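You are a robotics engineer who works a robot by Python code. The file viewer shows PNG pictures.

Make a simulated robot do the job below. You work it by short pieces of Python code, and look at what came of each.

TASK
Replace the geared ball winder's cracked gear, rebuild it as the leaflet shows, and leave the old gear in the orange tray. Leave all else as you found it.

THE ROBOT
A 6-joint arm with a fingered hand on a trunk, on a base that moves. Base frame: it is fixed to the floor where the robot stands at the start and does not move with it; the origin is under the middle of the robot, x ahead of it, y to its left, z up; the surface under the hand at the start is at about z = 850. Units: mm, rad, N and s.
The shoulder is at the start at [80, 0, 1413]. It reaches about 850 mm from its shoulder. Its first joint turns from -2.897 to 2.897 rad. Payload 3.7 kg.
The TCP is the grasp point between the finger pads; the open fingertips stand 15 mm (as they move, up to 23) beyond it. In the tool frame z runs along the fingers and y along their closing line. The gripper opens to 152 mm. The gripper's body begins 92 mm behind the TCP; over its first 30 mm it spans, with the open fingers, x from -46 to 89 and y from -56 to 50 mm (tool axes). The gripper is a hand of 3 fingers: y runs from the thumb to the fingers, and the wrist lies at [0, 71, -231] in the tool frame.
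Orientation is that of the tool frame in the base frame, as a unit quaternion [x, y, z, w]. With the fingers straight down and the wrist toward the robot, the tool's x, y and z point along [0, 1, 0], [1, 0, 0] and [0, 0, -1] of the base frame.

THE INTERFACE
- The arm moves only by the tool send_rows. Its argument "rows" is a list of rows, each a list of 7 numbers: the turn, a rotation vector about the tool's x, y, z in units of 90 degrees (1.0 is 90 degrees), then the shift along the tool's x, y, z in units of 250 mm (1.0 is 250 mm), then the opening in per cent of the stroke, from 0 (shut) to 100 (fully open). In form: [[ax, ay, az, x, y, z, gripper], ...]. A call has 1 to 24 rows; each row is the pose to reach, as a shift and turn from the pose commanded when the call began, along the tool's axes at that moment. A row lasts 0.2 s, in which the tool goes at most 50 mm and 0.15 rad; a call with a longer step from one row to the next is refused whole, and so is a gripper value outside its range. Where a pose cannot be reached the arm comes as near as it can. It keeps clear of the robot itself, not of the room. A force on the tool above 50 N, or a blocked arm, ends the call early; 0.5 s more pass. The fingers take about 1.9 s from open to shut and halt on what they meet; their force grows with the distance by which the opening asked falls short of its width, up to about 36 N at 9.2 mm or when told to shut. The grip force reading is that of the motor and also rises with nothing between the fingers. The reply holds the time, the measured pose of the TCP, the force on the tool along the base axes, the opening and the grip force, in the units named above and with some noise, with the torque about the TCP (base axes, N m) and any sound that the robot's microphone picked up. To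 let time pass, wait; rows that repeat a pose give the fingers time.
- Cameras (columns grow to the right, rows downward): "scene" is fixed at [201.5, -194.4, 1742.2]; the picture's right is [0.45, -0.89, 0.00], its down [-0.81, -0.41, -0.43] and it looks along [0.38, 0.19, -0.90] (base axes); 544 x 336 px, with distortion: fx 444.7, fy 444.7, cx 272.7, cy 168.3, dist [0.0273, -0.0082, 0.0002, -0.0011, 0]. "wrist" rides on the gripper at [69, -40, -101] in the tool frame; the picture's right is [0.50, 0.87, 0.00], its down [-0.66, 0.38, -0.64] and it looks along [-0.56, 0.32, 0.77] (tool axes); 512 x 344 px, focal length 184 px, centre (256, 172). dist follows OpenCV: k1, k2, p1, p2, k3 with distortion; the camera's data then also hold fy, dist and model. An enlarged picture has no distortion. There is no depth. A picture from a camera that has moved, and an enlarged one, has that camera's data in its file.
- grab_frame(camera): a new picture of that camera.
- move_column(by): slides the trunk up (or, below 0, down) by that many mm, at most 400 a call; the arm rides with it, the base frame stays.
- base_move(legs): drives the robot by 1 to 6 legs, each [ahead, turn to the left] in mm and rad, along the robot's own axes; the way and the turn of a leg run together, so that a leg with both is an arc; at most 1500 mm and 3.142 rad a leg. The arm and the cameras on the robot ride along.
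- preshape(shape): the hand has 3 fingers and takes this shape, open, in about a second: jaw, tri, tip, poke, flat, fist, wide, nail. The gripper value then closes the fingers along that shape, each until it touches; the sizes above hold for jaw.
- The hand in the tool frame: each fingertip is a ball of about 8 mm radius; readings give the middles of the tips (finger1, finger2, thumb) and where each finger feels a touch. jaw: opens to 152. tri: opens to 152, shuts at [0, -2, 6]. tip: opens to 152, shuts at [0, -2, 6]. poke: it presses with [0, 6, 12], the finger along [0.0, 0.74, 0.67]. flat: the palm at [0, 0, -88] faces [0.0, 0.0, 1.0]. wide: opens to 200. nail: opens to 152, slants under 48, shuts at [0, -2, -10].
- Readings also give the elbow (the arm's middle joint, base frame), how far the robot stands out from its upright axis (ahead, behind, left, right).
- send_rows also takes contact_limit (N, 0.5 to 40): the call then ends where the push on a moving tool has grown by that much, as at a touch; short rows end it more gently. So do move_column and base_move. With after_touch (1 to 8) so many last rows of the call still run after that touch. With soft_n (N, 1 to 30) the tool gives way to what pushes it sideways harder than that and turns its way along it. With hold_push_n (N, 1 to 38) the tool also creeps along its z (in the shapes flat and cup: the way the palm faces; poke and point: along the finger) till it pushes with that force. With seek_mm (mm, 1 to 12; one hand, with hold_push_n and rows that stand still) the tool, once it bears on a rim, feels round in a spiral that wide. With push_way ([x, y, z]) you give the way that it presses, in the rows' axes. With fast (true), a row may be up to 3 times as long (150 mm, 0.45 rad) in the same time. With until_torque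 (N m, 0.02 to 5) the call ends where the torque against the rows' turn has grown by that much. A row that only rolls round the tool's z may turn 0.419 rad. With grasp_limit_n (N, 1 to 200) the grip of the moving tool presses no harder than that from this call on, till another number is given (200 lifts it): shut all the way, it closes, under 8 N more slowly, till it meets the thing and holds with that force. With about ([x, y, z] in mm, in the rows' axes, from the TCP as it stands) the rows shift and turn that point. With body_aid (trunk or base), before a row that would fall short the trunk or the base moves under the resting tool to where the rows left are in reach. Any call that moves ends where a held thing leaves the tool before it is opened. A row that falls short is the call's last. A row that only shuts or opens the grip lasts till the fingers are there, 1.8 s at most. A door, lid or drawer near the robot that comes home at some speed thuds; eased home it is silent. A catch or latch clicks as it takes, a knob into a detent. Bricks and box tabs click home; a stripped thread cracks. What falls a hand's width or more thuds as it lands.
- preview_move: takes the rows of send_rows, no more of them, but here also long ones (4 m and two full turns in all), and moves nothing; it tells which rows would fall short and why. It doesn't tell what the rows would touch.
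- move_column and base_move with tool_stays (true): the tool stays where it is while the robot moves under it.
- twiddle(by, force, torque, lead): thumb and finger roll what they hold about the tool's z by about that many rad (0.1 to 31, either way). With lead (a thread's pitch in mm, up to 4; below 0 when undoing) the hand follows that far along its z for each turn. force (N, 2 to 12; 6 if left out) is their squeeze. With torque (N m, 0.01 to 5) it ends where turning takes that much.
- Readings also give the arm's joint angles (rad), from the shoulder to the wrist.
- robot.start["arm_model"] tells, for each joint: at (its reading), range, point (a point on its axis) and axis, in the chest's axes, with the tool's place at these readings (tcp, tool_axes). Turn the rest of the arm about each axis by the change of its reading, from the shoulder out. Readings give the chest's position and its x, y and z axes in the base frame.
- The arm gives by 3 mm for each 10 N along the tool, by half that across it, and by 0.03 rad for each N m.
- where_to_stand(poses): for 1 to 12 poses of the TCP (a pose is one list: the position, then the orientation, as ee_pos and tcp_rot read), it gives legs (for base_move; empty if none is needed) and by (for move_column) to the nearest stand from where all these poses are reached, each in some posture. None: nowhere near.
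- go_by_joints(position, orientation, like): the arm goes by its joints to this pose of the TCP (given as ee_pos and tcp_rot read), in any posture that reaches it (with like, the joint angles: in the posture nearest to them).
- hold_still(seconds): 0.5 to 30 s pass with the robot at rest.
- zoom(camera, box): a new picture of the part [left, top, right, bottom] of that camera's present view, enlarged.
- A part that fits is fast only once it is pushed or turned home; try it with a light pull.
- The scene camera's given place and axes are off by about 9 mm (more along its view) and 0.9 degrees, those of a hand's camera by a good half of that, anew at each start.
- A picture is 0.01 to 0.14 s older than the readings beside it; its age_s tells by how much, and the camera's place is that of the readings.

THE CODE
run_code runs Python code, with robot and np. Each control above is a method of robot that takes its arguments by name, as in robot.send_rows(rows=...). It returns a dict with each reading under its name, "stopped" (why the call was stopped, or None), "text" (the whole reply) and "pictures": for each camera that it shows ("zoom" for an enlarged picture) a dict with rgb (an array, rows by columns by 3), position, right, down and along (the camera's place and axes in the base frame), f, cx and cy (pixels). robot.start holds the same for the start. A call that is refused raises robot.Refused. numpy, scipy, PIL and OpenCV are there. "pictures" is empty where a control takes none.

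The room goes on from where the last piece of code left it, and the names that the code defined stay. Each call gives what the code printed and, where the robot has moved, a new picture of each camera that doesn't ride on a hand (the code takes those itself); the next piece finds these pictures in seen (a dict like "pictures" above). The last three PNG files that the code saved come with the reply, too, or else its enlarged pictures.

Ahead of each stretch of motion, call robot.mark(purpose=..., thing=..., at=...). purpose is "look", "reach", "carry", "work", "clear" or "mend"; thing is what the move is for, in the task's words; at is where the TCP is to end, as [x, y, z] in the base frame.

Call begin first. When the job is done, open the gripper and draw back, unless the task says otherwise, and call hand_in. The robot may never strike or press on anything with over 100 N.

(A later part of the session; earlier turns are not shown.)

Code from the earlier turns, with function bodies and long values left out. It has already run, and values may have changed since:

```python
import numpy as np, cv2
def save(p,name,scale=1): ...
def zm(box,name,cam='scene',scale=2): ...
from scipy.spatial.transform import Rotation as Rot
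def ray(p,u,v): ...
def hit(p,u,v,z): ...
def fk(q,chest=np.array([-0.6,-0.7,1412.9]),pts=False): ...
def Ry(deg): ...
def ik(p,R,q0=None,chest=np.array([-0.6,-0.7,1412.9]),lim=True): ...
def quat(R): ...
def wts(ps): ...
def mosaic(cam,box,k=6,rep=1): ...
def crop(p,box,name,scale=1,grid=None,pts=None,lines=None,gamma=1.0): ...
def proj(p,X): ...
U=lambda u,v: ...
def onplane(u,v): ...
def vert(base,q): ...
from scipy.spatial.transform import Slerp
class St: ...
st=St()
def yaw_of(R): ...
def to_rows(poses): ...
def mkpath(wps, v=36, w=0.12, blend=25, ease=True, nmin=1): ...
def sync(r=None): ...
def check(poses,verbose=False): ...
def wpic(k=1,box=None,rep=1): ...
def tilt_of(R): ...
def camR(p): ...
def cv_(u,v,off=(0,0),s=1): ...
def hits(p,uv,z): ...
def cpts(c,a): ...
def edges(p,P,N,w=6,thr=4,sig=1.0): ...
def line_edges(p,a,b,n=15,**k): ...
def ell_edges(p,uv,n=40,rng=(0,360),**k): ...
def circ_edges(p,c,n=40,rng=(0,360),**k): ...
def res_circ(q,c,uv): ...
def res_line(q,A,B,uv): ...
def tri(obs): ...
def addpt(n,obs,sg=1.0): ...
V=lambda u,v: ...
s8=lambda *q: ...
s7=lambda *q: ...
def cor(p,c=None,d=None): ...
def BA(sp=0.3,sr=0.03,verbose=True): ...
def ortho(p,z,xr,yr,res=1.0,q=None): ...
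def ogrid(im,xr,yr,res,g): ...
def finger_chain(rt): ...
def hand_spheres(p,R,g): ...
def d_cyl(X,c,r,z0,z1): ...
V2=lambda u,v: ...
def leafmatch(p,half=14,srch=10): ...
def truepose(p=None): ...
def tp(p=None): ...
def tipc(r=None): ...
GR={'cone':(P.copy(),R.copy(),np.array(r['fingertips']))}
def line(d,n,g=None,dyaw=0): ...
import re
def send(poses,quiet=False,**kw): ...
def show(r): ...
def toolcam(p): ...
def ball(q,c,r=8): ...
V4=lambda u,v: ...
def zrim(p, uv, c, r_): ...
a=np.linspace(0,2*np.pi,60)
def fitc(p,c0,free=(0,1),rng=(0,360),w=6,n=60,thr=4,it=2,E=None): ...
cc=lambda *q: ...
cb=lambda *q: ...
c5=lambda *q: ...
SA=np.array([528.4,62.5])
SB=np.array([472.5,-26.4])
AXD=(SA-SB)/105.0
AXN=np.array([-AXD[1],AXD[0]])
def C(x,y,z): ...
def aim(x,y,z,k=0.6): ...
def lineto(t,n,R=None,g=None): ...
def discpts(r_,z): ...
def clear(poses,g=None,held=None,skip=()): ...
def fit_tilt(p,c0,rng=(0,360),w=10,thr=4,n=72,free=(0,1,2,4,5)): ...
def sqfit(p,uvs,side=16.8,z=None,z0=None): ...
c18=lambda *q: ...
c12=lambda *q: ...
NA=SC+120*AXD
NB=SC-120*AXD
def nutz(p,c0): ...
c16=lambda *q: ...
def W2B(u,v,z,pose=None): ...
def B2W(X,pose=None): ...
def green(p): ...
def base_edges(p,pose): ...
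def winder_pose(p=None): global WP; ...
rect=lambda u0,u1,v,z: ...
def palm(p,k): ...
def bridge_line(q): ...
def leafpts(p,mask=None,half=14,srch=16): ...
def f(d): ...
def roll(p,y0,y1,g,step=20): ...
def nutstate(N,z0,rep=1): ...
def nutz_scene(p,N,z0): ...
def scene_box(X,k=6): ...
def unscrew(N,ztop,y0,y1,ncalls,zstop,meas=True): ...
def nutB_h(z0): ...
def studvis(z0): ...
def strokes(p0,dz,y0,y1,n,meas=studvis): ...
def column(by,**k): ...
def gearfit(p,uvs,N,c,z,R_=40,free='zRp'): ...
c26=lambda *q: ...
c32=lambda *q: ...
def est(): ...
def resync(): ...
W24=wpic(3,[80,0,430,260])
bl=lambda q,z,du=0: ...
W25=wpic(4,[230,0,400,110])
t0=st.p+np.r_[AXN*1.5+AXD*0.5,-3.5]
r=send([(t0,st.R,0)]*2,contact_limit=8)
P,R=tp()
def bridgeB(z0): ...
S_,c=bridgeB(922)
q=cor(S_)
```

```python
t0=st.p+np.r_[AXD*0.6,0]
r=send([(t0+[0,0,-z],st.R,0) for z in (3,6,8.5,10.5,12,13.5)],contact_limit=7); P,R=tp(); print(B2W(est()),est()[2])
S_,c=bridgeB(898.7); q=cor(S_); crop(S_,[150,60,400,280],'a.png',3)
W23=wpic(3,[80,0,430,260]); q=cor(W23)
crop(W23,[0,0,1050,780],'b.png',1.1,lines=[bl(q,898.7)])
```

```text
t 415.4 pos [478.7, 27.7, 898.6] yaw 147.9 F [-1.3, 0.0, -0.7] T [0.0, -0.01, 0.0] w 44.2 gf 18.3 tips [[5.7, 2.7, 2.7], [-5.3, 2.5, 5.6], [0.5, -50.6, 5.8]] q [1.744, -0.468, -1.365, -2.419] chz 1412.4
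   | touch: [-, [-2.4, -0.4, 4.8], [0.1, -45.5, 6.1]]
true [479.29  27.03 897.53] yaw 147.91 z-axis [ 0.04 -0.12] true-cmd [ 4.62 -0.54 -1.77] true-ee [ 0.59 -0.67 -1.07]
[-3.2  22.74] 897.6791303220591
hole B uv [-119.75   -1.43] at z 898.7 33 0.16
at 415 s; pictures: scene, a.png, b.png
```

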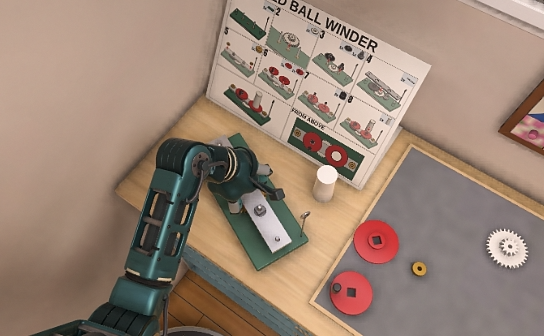

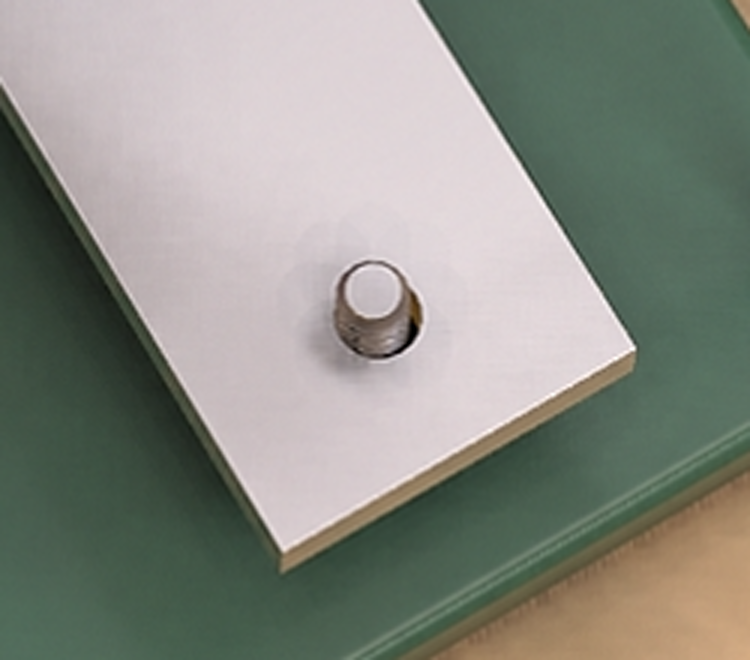

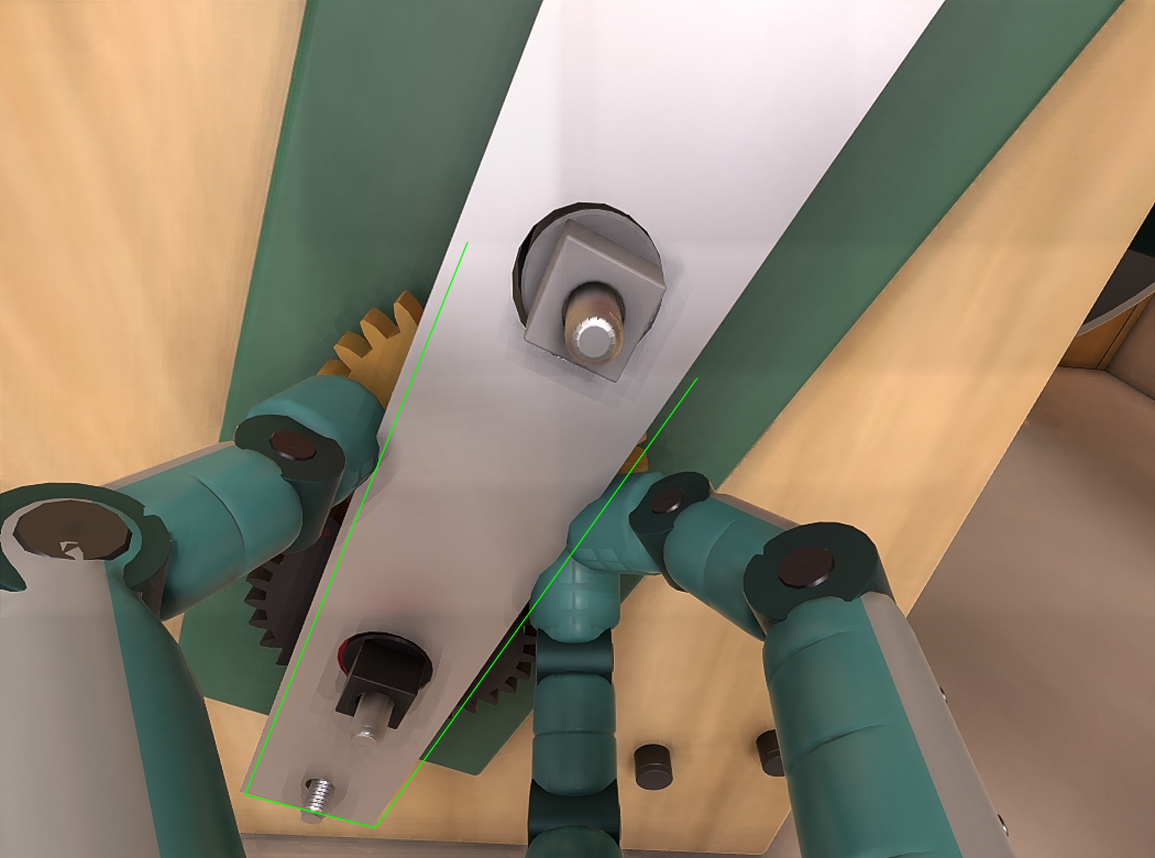

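```python
G=W2B(-20,10,901.0)
robot.mark(purpose='mend',thing='the bridge plate: take it with spread fingers in the jaw shape',at=list(G))
r=robot.preshape(shape='jaw'); st.r=r; st.g=152; show(r)
resync(); p0=st.p.copy(); t1=C(*G); R_=Ry(147.85)
r=send([(p0+[0,0,7],R_,100),(p0+(t1-p0)*[.5,.5,0]+[0,0,9],R_,90),(t1+[0,0,6],R_,80),(t1+[0,0,6],R_,72),(t1+[0,0,2],R_,72),(t1,R_,72),(t1,R_,72)],contact_limit=4); P,R=tp(); print(B2W(est()),est()[2])
W23=wpic(3,[80,0,430,260]); q=cor(W23)
crop(W23,[0,0,1050,780],'a.png',1.2,lines=[bl(q,898.7)])
```

```text
t 416.3 pos [478.7, 27.7, 898.2] yaw 147.9 F [-0.2, -0.1, 0.4] T [-0.02, 0.0, -0.01] w 138.4 gf 0.0 tips [[69.3, 40.2, 6.5], [-69.5, 39.6, 8.1], [0.3, -82.3, 7.1]] q [1.744, -0.469, -1.365, -2.419] chz 1412.3
t 419.3 pos [480.7, 7.1, 903.6] yaw 147.9 F [-0.5, 0.1, -0.7] T [0.01, 0.0, -0.02] w 71.5 gf 0.1 tips [[37.8, 21.8, 5.9], [-37.6, 22.2, 5.7], [-0.3, -43.8, 5.4]] q [1.765, -0.436, -1.356, -2.48] chz 1412.3
true [480.08   6.36 901.45] yaw 147.89 z-axis [-0.03 -0.1 ] true-cmd [-0.16  0.37  0.15] true-ee [-0.62 -0.74 -2.15]
[-20.    10.68] 902.031447557423
at 419 s; pictures: scene, a.png
```

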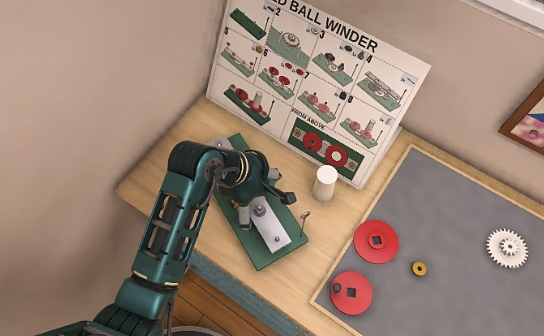

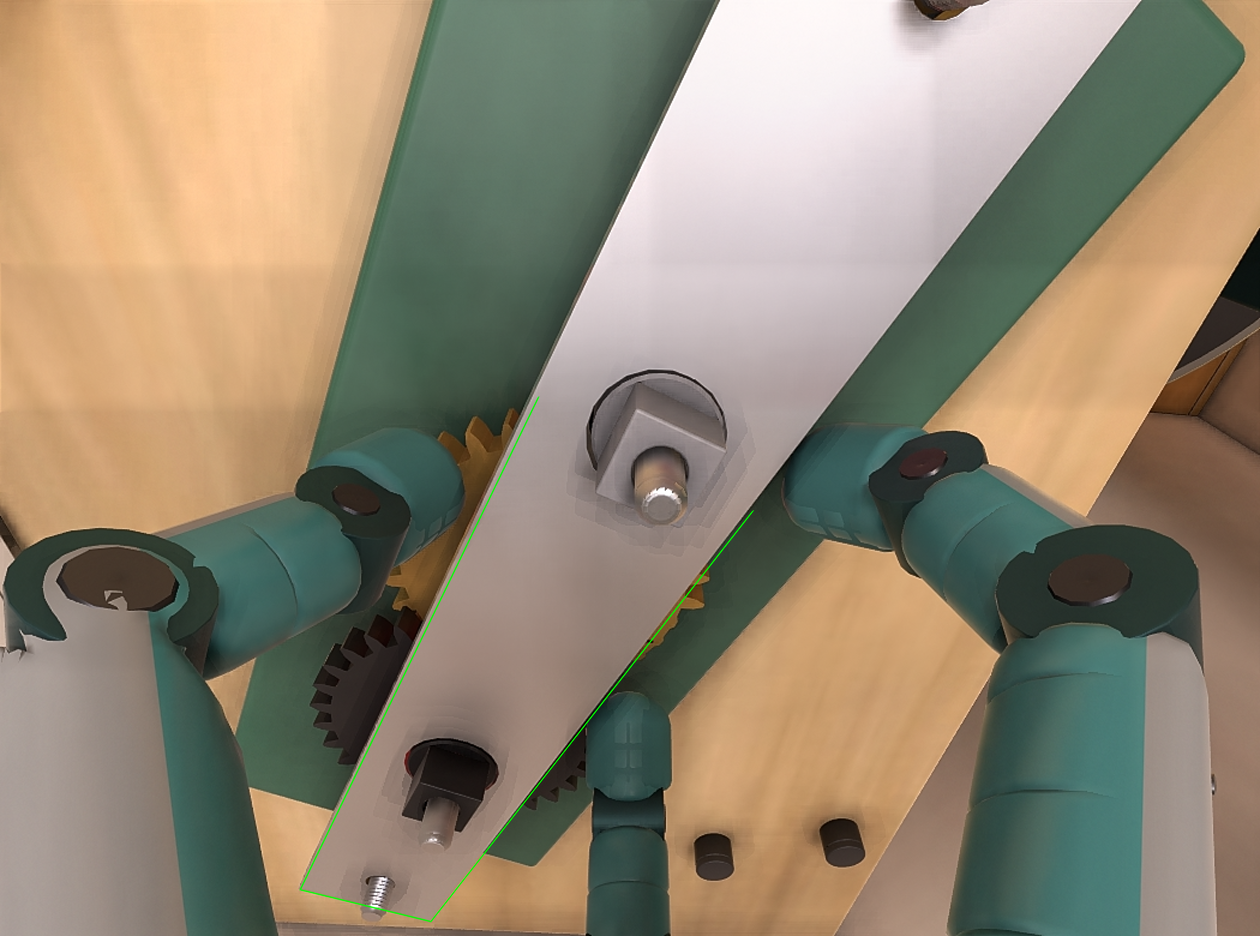

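```python
p=wpic(2); tp(); 
from PIL import Image
Image.fromarray(p['rgb']).save('w.png')
s=robot.grab_frame(camera='scene')['pictures']['scene']; Image.fromarray(s['rgb']).resize((1088,672),Image.LANCZOS).save('s.png')
```

```text
true [480.08   6.36 901.45] yaw 147.89 z-axis [-0.03 -0.1 ] true-cmd [-0.16  0.37  0.15] true-ee [-0.62 -0.74 -2.15]
at 419 s; pictures: w.png, s.png
```

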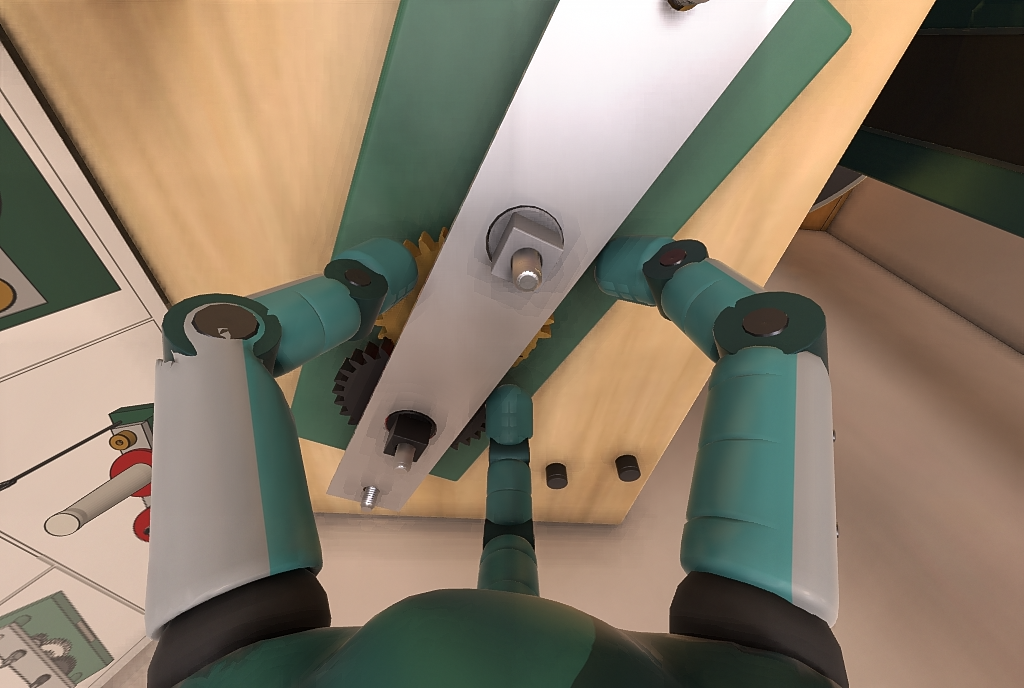

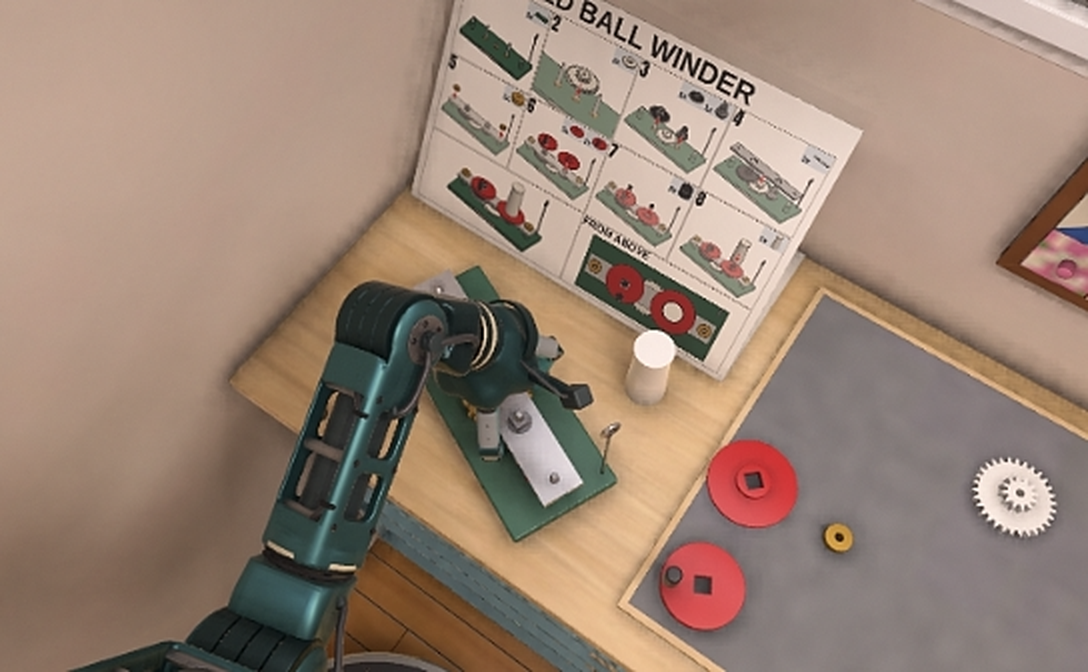

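```python
robot.mark(purpose='reach',thing='bridge plate',at=[480.3,6.2,900.8])
p0=st.p+[0,0,-1.0]
r=send([(p0,st.R,st.g)]+[(p0,st.R,0)]*6,grasp_limit_n=14)
tp()
p=wpic(2); Image.fromarray(p['rgb']).save('w.png')
```

```text
t 421.6 pos [479.2, 6.1, 902.4] yaw 148.0 F [-2.0, 3.1, 1.3] T [0.04, 0.01, 0.09] w 56.7 gf 0.1 tips [[33.2, 19.2, 6.7], [-25.7, 15.2, 7.8], [-0.1, -42.1, 6.1]] q [1.763, -0.431, -1.351, -2.484] chz 1412.3
   | mean force: [-1.52, 2.04, 0.22]
   | touch: [-, [-25.9, 9.2, 7.8], [0.0, -34.5, 5.8]]
true [478.87   7.42 901.19] yaw 148.10 z-axis [ 0.01 -0.08] true-cmd [-1.37  1.43  0.89] true-ee [-0.33  1.32 -1.21]
at 422 s; pictures: scene, w.png
```

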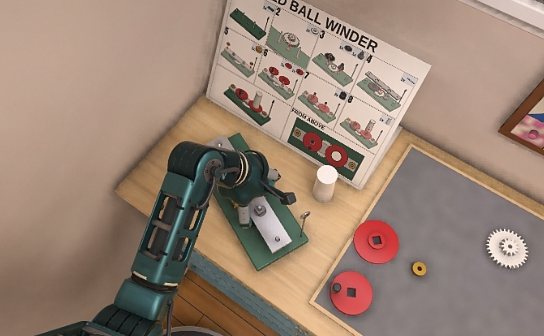

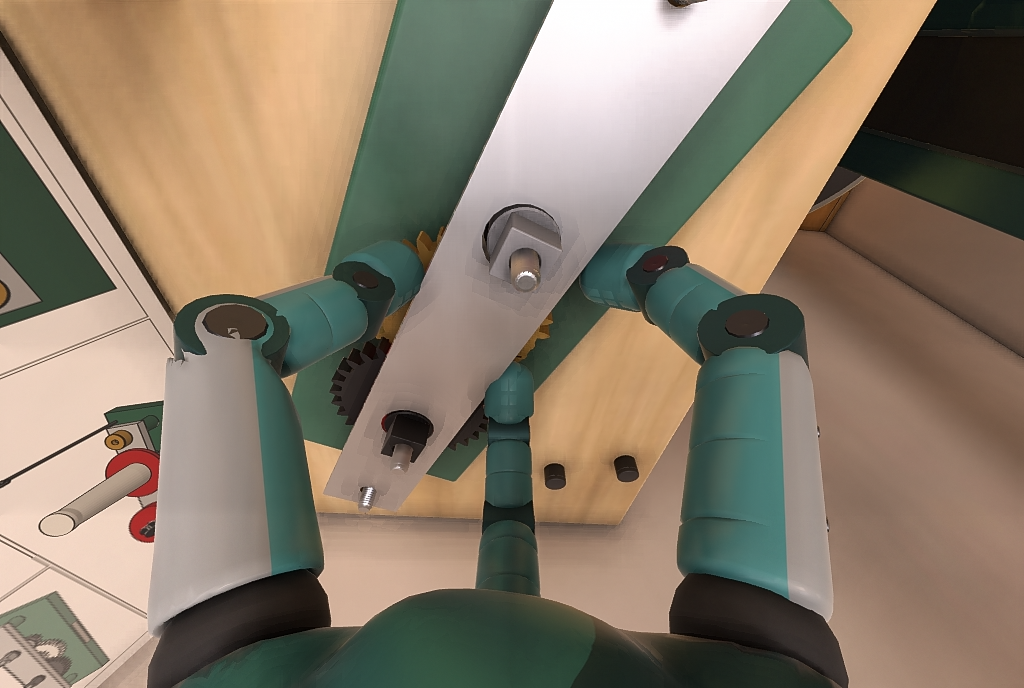

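```python
r=send([(st.p,st.R,0)]*5)
tp()
```

```text
t 423.1 pos [477.5, 7.6, 900.0] yaw 148.2 F [-6.0, 3.7, 0.1] T [-0.01, 0.0, 0.13] w 54.0 gf 13.6 tips [[23.7, 12.8, 3.1], [-21.4, 12.0, 5.7], [-0.1, -42.1, 6.1]] q [1.761, -0.433, -1.351, -2.482] chz 1412.3
   | mean force: [-4.55, 4.06, 0.26]
   | touch: [[22.8, 6.3, 4.2], [-22.1, 7.1, 6.2], [-0.2, -37.4, 6.0]]
true [477.61   8.02 900.11] yaw 148.15 z-axis [-0.04 -0.13] true-cmd [-2.63  2.03 -0.19] true-ee [0.11 0.42 0.11]
at 423 s; pictures: scene
```

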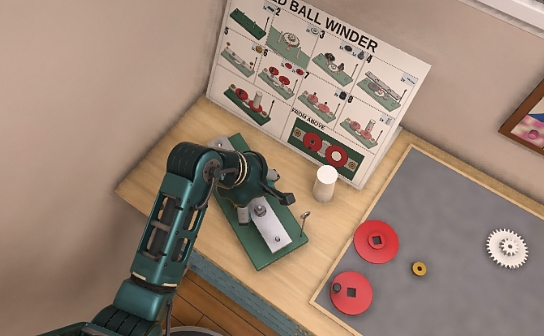

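```python
robot.mark(purpose='carry',thing='bridge plate',at=[456,-379,884])
print(AXD,AXN)
d=np.r_[np.array(AXN)[:2]*2.8,0]
p1=st.p+d
ps=[(p1+[0,0,0.5],st.R,0),(p1+[0,0,2],st.R,0),(p1+[0,0,3.5],st.R,0),(p1+[0,0,5],st.R,0),(p1+[0,0,5],st.R,0),(p1+[0,0,5],st.R,0)]
r=send(ps)
tp()
p=wpic(2); Image.fromarray(p['rgb']).save('w.png')
s=scene_box(np.r_[SB,900],3); Image.fromarray(s['rgb']).save('s.png')
```

```text
[0.53 0.85] [-0.85  0.53]
t 424.4 pos [475.3, 6.8, 906.3] yaw 148.1 F [-2.9, 2.0, -2.3] T [-0.05, 0.04, 0.08] w 53.7 gf 14.0 tips [[20.3, 13.0, 2.8], [-19.9, 11.6, 5.0], [0.6, -42.6, 6.3]] q [1.782, -0.435, -1.372, -2.485] chz 1411.6
   | mean force: [-3.0, 1.85, -3.22]
   | touch: [[20.1, 6.3, 2.6], [-19.7, 5.6, 4.4], [-0.3, -37.7, 6.0]]
true [477.55   8.53 904.44] yaw 148.07 z-axis [-0.25 -0.18] true-cmd [-0.33  1.05 -0.86] true-ee [ 2.25  1.73 -1.86]
at 424 s; pictures: scene, w.png, s.png
```

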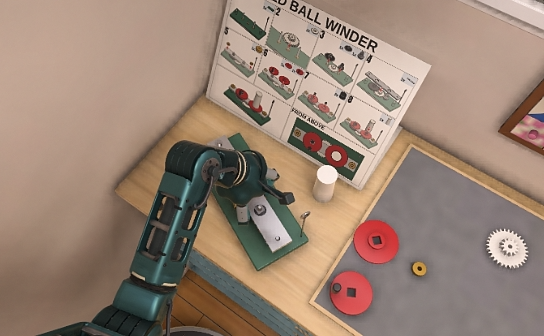

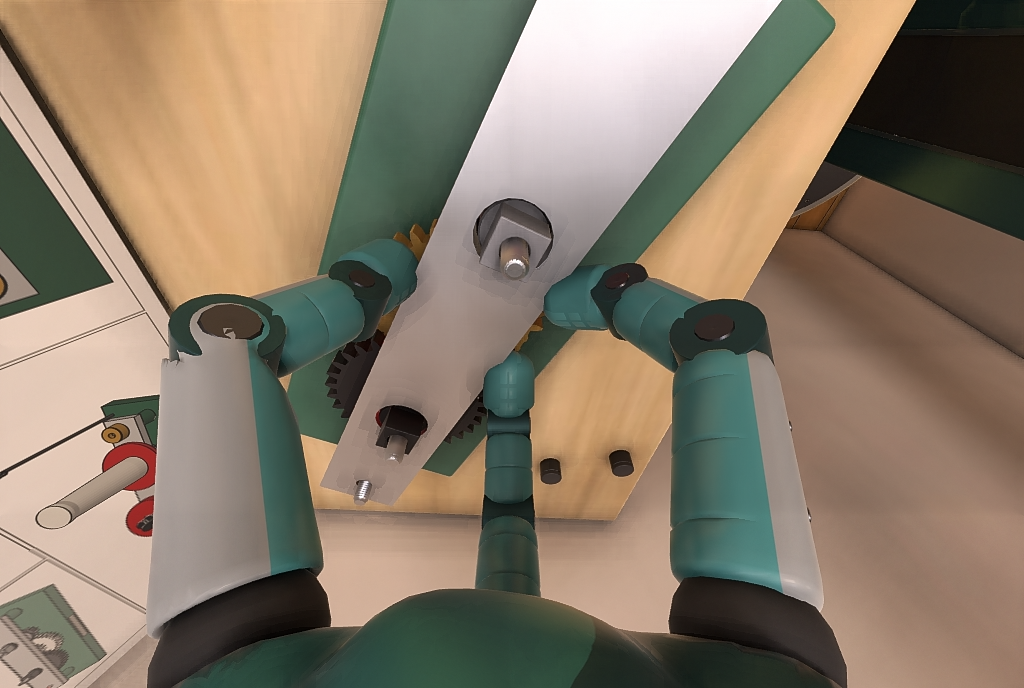

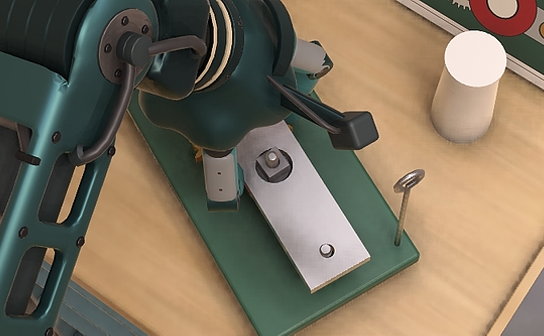

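```python
pw=wpic(6,[150,190,235,262]); q=cor(pw)
a=np.linspace(0,2*np.pi,60)
circ=lambda c,r,z:np.c_[c[0]+r*np.cos(a),c[1]+r*np.sin(a),z+0*a]
crop(pw,[0,0,510,432],'w.png',2,lines=[proj(q,circ(NA,4.7,898.7)),proj(q,circ(SA,12.2,898.7)),proj(q,circ(NA,3,910.5)),proj(q,circ(SA,4,923))])
s=scene_box(np.r_[NB,900]); q=cor(s)
crop(s,[150,50,400,300],'s.png',3,lines=[proj(q,circ(NB,4.7,z)) for z in (898.7,908.7)])
s2=scene_box(np.r_[NA,900]); q=cor(s2)
crop(s2,[150,50,400,300],'s2.png',3,lines=[proj(q,circ(NA,4.7,z)) for z in (898.7,908.7)])
```

```text
at 424 s; pictures: w.png, s.png, s2.png
```

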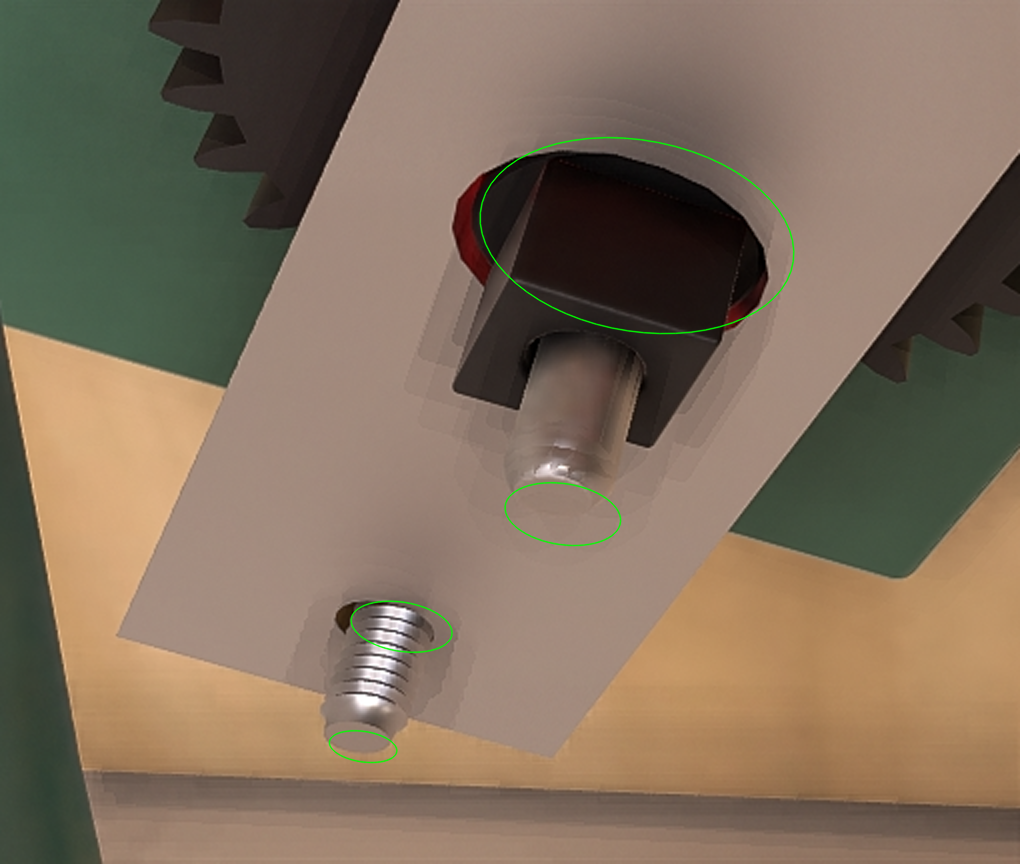

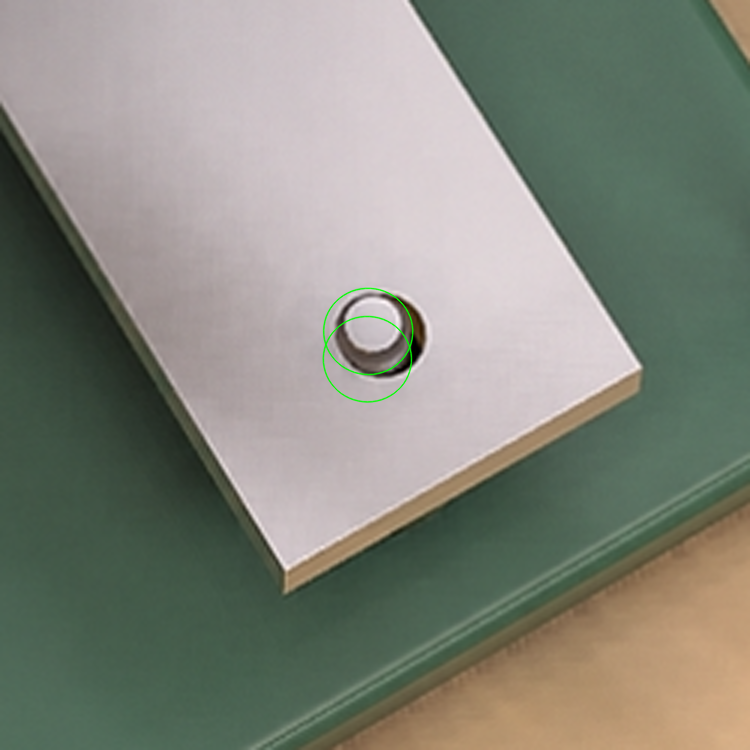

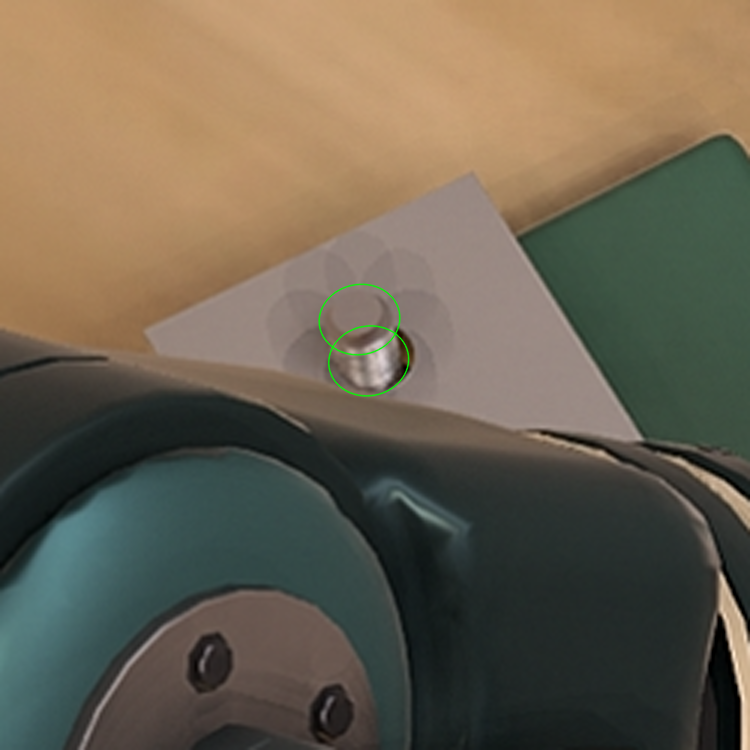

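```python
AXN3=np.r_[np.array(AXN)[:2],0]; AXD3=np.r_[np.array(AXD)[:2],0]
p1=st.p+AXN3*1.6
R1=Rot.from_euler('z',0.15,degrees=True).as_matrix()@st.R
R2=Rot.from_rotvec(-AXN3*np.radians(2.0)).as_matrix()@R1
ps=[(p1,R1,0),(p1,R1,0)]
sl=Slerp([0,1],Rot.from_matrix([R1,R2]))
ps+=[(p1+[0,0,0.5*t],sl(t).as_matrix(),0) for t in (.33,.67,1,1,1,1)]
r=send(ps)
tp()
def ends():
    s=scene_box(np.r_[NB,900]); q=cor(s)
    crop(s,[150,50,400,300],'e1.png',2,lines=[proj(q,circ(NB,4.7,z)) for z in (898.7,908.7)])
    s2=scene_box(np.r_[NA,900]); q=cor(s2)
    crop(s2,[150,50,400,300],'e2.png',2,lines=[proj(q,circ(NA,4.7,z)) for z in (898.7,908.7)])
    Image.fromarray(np.hstack([np.array(Image.open('e2.png')),np.array(Image.open('e1.png'))])).save('s.png')
ends()
p=wpic(2); Image.fromarray(p['rgb']).save('w.png')
```

```text
t 426.1 pos [474.8, 7.0, 906.7] yaw 148.3 F [-2.2, 2.1, -3.2] T [0.01, 0.09, 0.05] w 53.5 gf 14.3 tips [[20.4, 10.8, 3.9], [-19.3, 11.9, 6.5], [0.9, -43.6, 6.5]] q [1.805, -0.403, -1.354, -2.489] chz 1411.6
   | mean force: [-2.16, 2.13, -2.61]
   | touch: [[21.0, 5.4, 2.8], [-18.4, 5.3, 5.1], [0.2, -38.9, 5.7]]
true [475.78   7.56 905.82] yaw 148.25 z-axis [0.77 1.26] true-cmd [-0.74 -0.78  0.02] true-ee [ 0.98  0.56 -0.88]
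at 426 s; pictures: scene, e2.png, s.png, w.png
```

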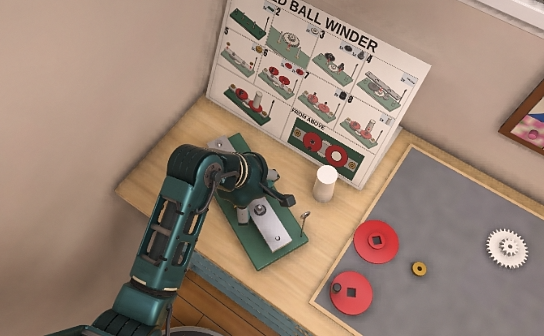

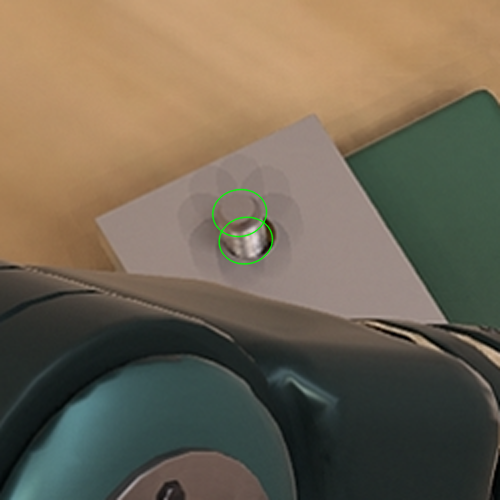

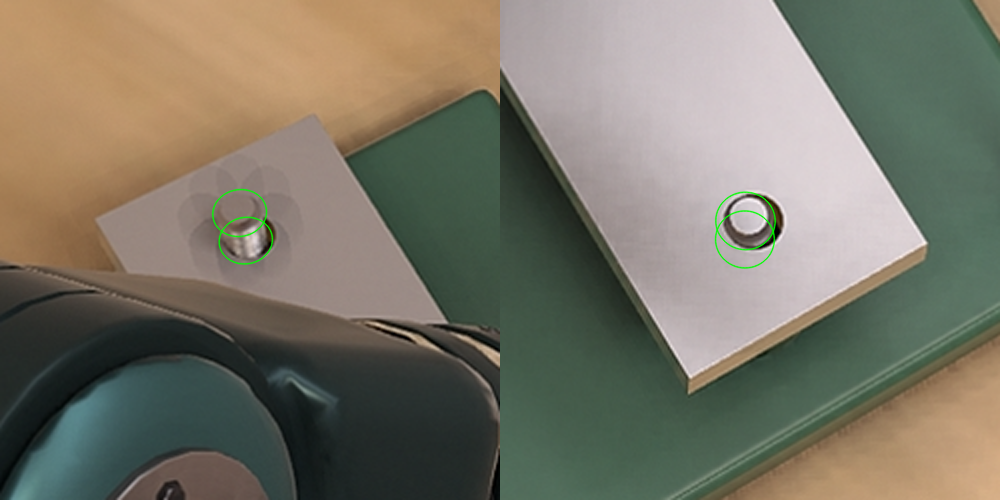

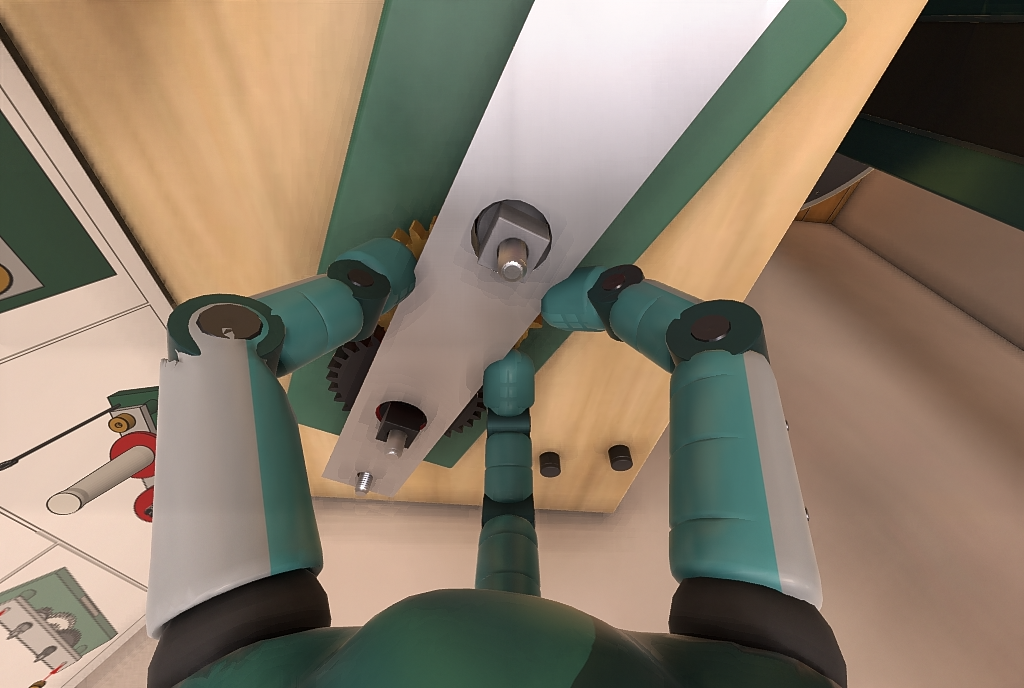

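```python
robot.mark(purpose='mend',thing='bridge plate: shift the grip to its balance point',at=[486,25,901.5])
R0=Ry(148.0)
ps=lineto(st.p+[0,0,-4.6],4,R0,0)
r=send(ps); tp()
r=send([(st.p,st.R,0)]*3,grasp_limit_n=2); tp()
print(B2W(est()[:2]))
```

```text
t 427.3 pos [475.9, 9.3, 902.0] yaw 148.3 F [-1.5, 0.3, -0.8] T [0.0, 0.01, 0.1] w 54.1 gf 13.6 tips [[18.9, 10.3, 2.5], [-17.9, 10.1, 5.3], [0.9, -43.6, 6.5]] q [1.778, -0.438, -1.361, -2.478] chz 1411.6
   | touch: [[19.4, 5.0, 2.4], [-18.2, 4.9, 4.3], [0.2, -38.7, 6.5]]
true [476.23   9.33 901.14] yaw 148.15 z-axis [ 0.02 -0.18] true-cmd [-0.3   1.   -0.06] true-ee [ 0.33  0.03 -0.86]
t 428.3 pos [475.7, 9.1, 901.9] yaw 148.3 F [-1.3, -0.3, -1.2] T [0.01, 0.06, 0.16] w 55.4 gf 2.7 tips [[27.7, 15.8, 5.4], [-19.9, 12.1, 6.1], [0.1, -44.9, 7.6]] q [1.778, -0.436, -1.361, -2.482] chz 1411.6
   | mean force: [-0.71, 0.47, -1.9]
   | touch: [-, [-20.4, 5.3, 6.3], [0.0, -37.6, 7.0]]
true [475.57   9.36 900.73] yaw 148.39 z-axis [ 0.01 -0.12] true-cmd [-0.95  1.02 -0.47] true-ee [-0.13  0.26 -1.17]
[-20.3   16.05]
at 428 s; pictures: scene
```

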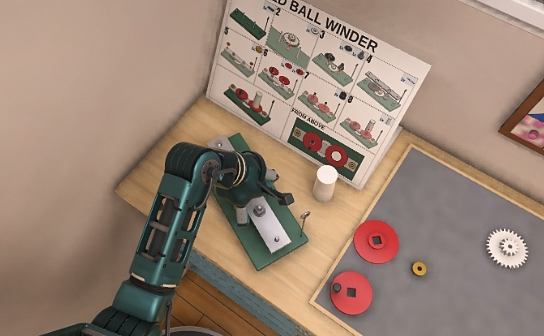

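```python
ps=line(AXD3*20.0+[0,0,-0.2],4,0)
r=send(ps); tp(); print(B2W(est()[:2]))
p=wpic(2); Image.fromarray(p['rgb']).save('w.png')
```

```text
t 429.6 pos [486.0, 23.8, 902.1] yaw 148.1 F [-3.1, -1.6, -1.4] T [-0.03, 0.02, 0.07] w 57.7 gf 2.7 tips [[29.3, 17.0, 5.2], [-20.0, 11.3, 4.7], [-0.7, -44.4, 5.6]] q [1.724, -0.461, -1.365, -2.436] chz 1411.2
   | touch: [-, [-20.0, 6.1, 4.6], [0.4, -38.0, 6.4]]
true [486.69  24.9  899.42] yaw 148.16 z-axis [-0.04 -0.2 ] true-cmd [-0.48 -0.36 -1.58] true-ee [ 0.69  1.1  -2.68]
[-1.68 15.  ]
at 430 s; pictures: scene, w.png
```

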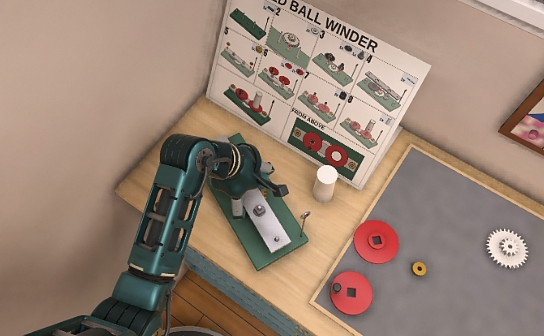

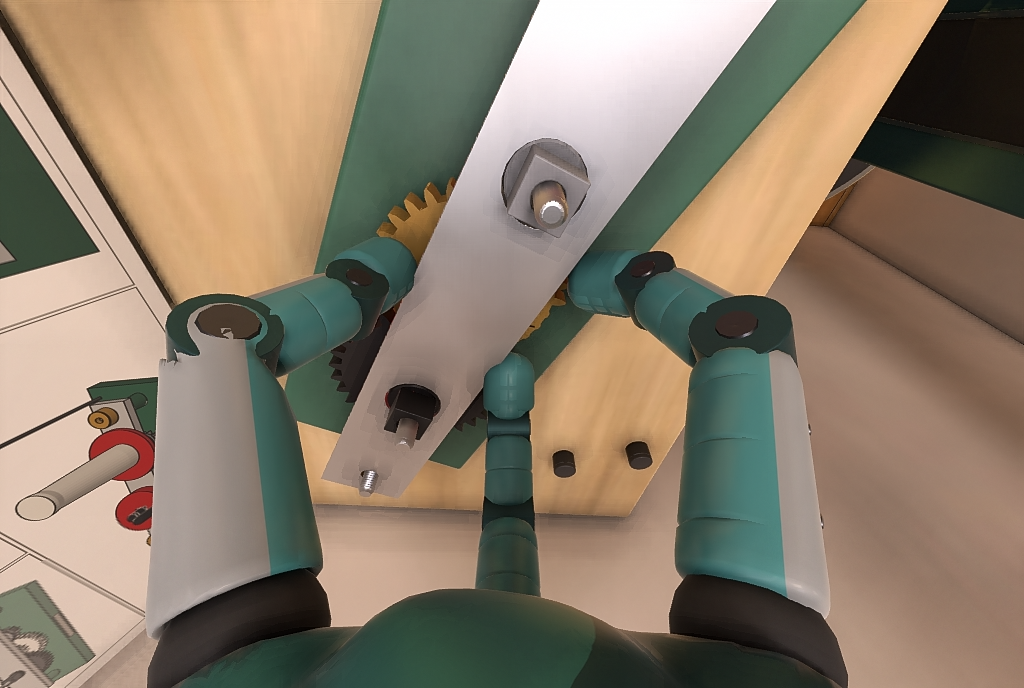

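```python
p1=st.p-AXD3*0.8+AXN3*0.8
r=send([(p1,st.R,0)]*5,grasp_limit_n=15); tp(); print(B2W(est()[:2]))
def Fuv(r=None):
    r=r or st.r
    m=re.search(r'mean force: \[(.*?)\]',r['text']); F=np.array([float(x) for x in m.group(1).split(',')]) if m else np.array(r['wrist_force'])
    T=np.array(r['ft_torque']); print('Fuvz',np.round([F@AXD3,F@AXN3,F[2]],2),'Tuvz',np.round([T@AXD3,T@AXN3,T[2]],3))
Fuv()
```

```text
t 430.7 pos [485.9, 24.9, 901.6] yaw 148.2 F [-0.8, 0.5, 0.3] T [-0.02, -0.03, 0.03] w 54.2 gf 15.4 tips [[19.2, 10.8, 2.2], [-17.4, 9.6, 3.7], [-0.7, -44.4, 5.6]] q [1.726, -0.463, -1.363, -2.433] chz 1412.2
   | mean force: [-1.36, 0.36, 0.24]
   | touch: [[19.6, 5.4, 2.1], [-17.3, 4.5, 5.0], [0.3, -38.6, 6.1]]
true [486.22  26.48 899.93] yaw 148.02 z-axis [ 0.09 -0.27] true-cmd [ 0.16  1.46 -1.07] true-ee [ 0.32  1.58 -1.67]
[-0.68 16.01]
Fuvz [-0.42  1.34  0.24] Tuvz [-0.04  0.    0.03]
at 431 s; pictures: scene
```

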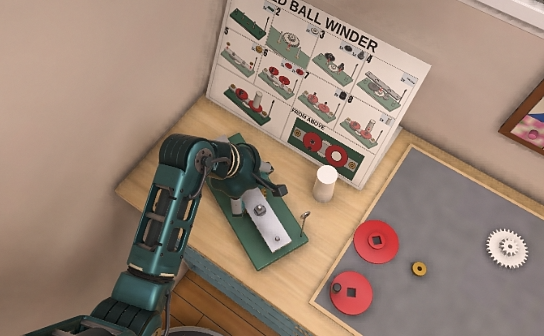

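```python
robot.mark(purpose='carry',thing='bridge plate',at=[456,-379,884])
p1=st.p+AXN3*0.8
r=send([(p1+[0,0,z],st.R,0) for z in (1.5,4,6.5,8,8)]); tp(); Fuv(); ends()
p=wpic(2); Image.fromarray(p['rgb']).save('w.png')
```

```text
t 432.1 pos [485.6, 25.2, 909.8] yaw 148.2 F [-0.2, 0.0, -1.8] T [0.04, 0.04, 0.05] w 53.8 gf 14.8 tips [[18.0, 9.9, 1.6], [-17.4, 9.6, 3.7], [-0.1, -44.0, 6.2]] q [1.752, -0.457, -1.393, -2.447] chz 1412.2
   | touch: [[18.1, 3.5, 1.2], [-16.9, 4.1, 4.5], [0.0, -40.2, 6.3]]
true [485.26  26.24 908.83] yaw 148.13 z-axis [-0.09 -0.12] true-cmd [-0.13  0.8  -0.17] true-ee [-0.34  1.04 -0.97]
Fuvz [-0.11  0.17 -1.8 ] Tuvz [ 0.06 -0.01  0.05]
at 432 s; pictures: scene, e2.png, s.png, w.png
```

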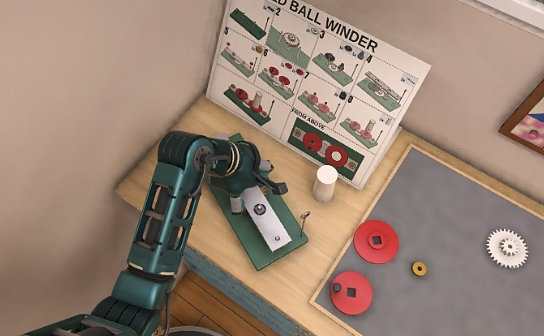

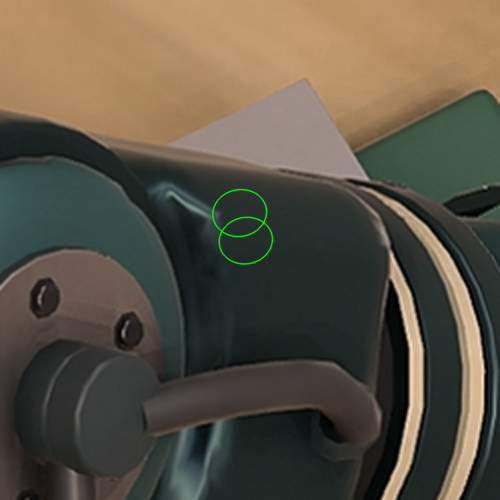

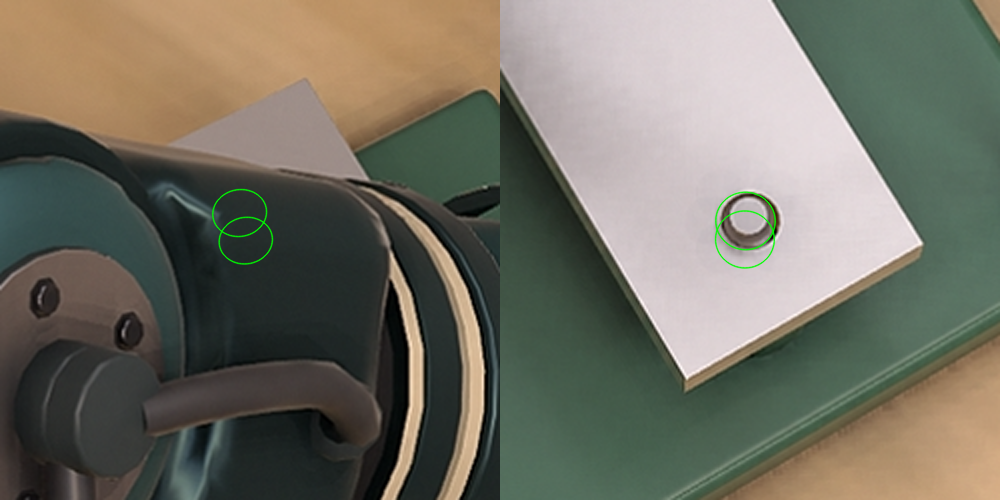

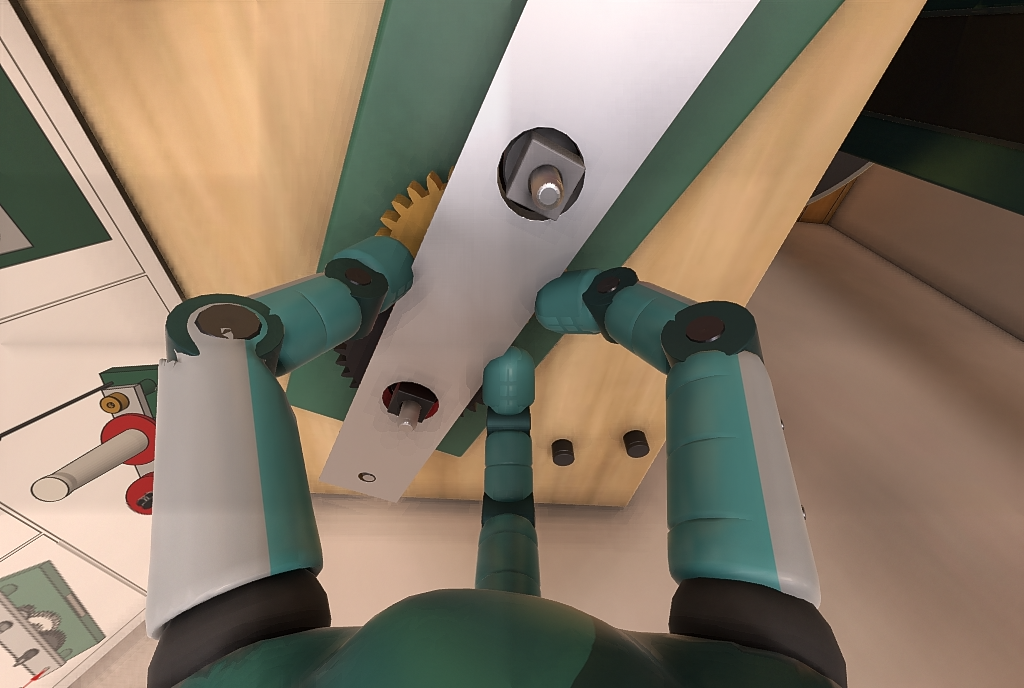

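```python
GR['bridge']=(np.r_[W2B(-0.7,16.5,900.5)],148.1)
r=send([(st.p+[0,0,z],st.R,0) for z in (4,10,17,25,33,40)]); tp(); Fuv()
p=wpic(2); Image.fromarray(p['rgb']).save('w.png')
def bridgepts(R=None):
    uu,vv=np.meshgrid(np.linspace(-137,137,29),[-22,0,22]); uu=uu.ravel(); vv=vv.ravel()
    return np.c_[-uu,vv-16.5,np.full(len(uu),10.)]
cB=np.array([456.5,-379.4]); th=25.5
tB=np.r_[cB+16.5*np.array([np.cos(np.radians(th+90)),np.sin(np.radians(th+90))]),881.2]
ps=mkpath([(C(st.p[0],st.p[1]-10,1040),None,0),(C(455,-230,1040),125,0),(C(tB[0],tB[1],960),115.5,0),(C(tB[0],tB[1],897),115.5,0)],v=30,blend=30)
check(ps); clear(ps,g=54,held=bridgepts())
```

```text
t 433.7 pos [485.7, 26.0, 949.9] yaw 148.1 F [-0.2, -0.4, -1.7] T [0.02, 0.05, -0.01] w 53.8 gf 15.2 tips [[18.0, 9.9, 1.6], [-15.2, 8.8, 3.3], [-0.1, -44.0, 6.2]] q [1.868, -0.45, -1.525, -2.513] chz 1411.6
   | touch: [[17.8, 3.5, 2.1], [-15.7, 4.3, 4.0], [-0.5, -40.0, 6.3]]
true [486.75  26.61 949.08] yaw 148.06 z-axis [-0.09 -0.08] true-cmd [1.37 1.17 0.08] true-ee [ 1.05  0.61 -0.82]
Fuvz [-0.45 -0.04 -1.7 ] Tuvz [ 0.05  0.01 -0.01]
rows 21 ik err 102.9 q5min -2.01 q6min -0.20 q3min 0.03
every row is in reach
fingertips at the last pose, as now bent (base frame): [[427.0, -364.0, 897.0], [459.0, -351.0, 895.0], [467.0, -406.0, 892.0]]
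clear {'leaflet': 29, 'guide': 14, 'spool': 23, 'shaftB': 19, 'shaftA': 19}
at 434 s; pictures: scene, w.png
```

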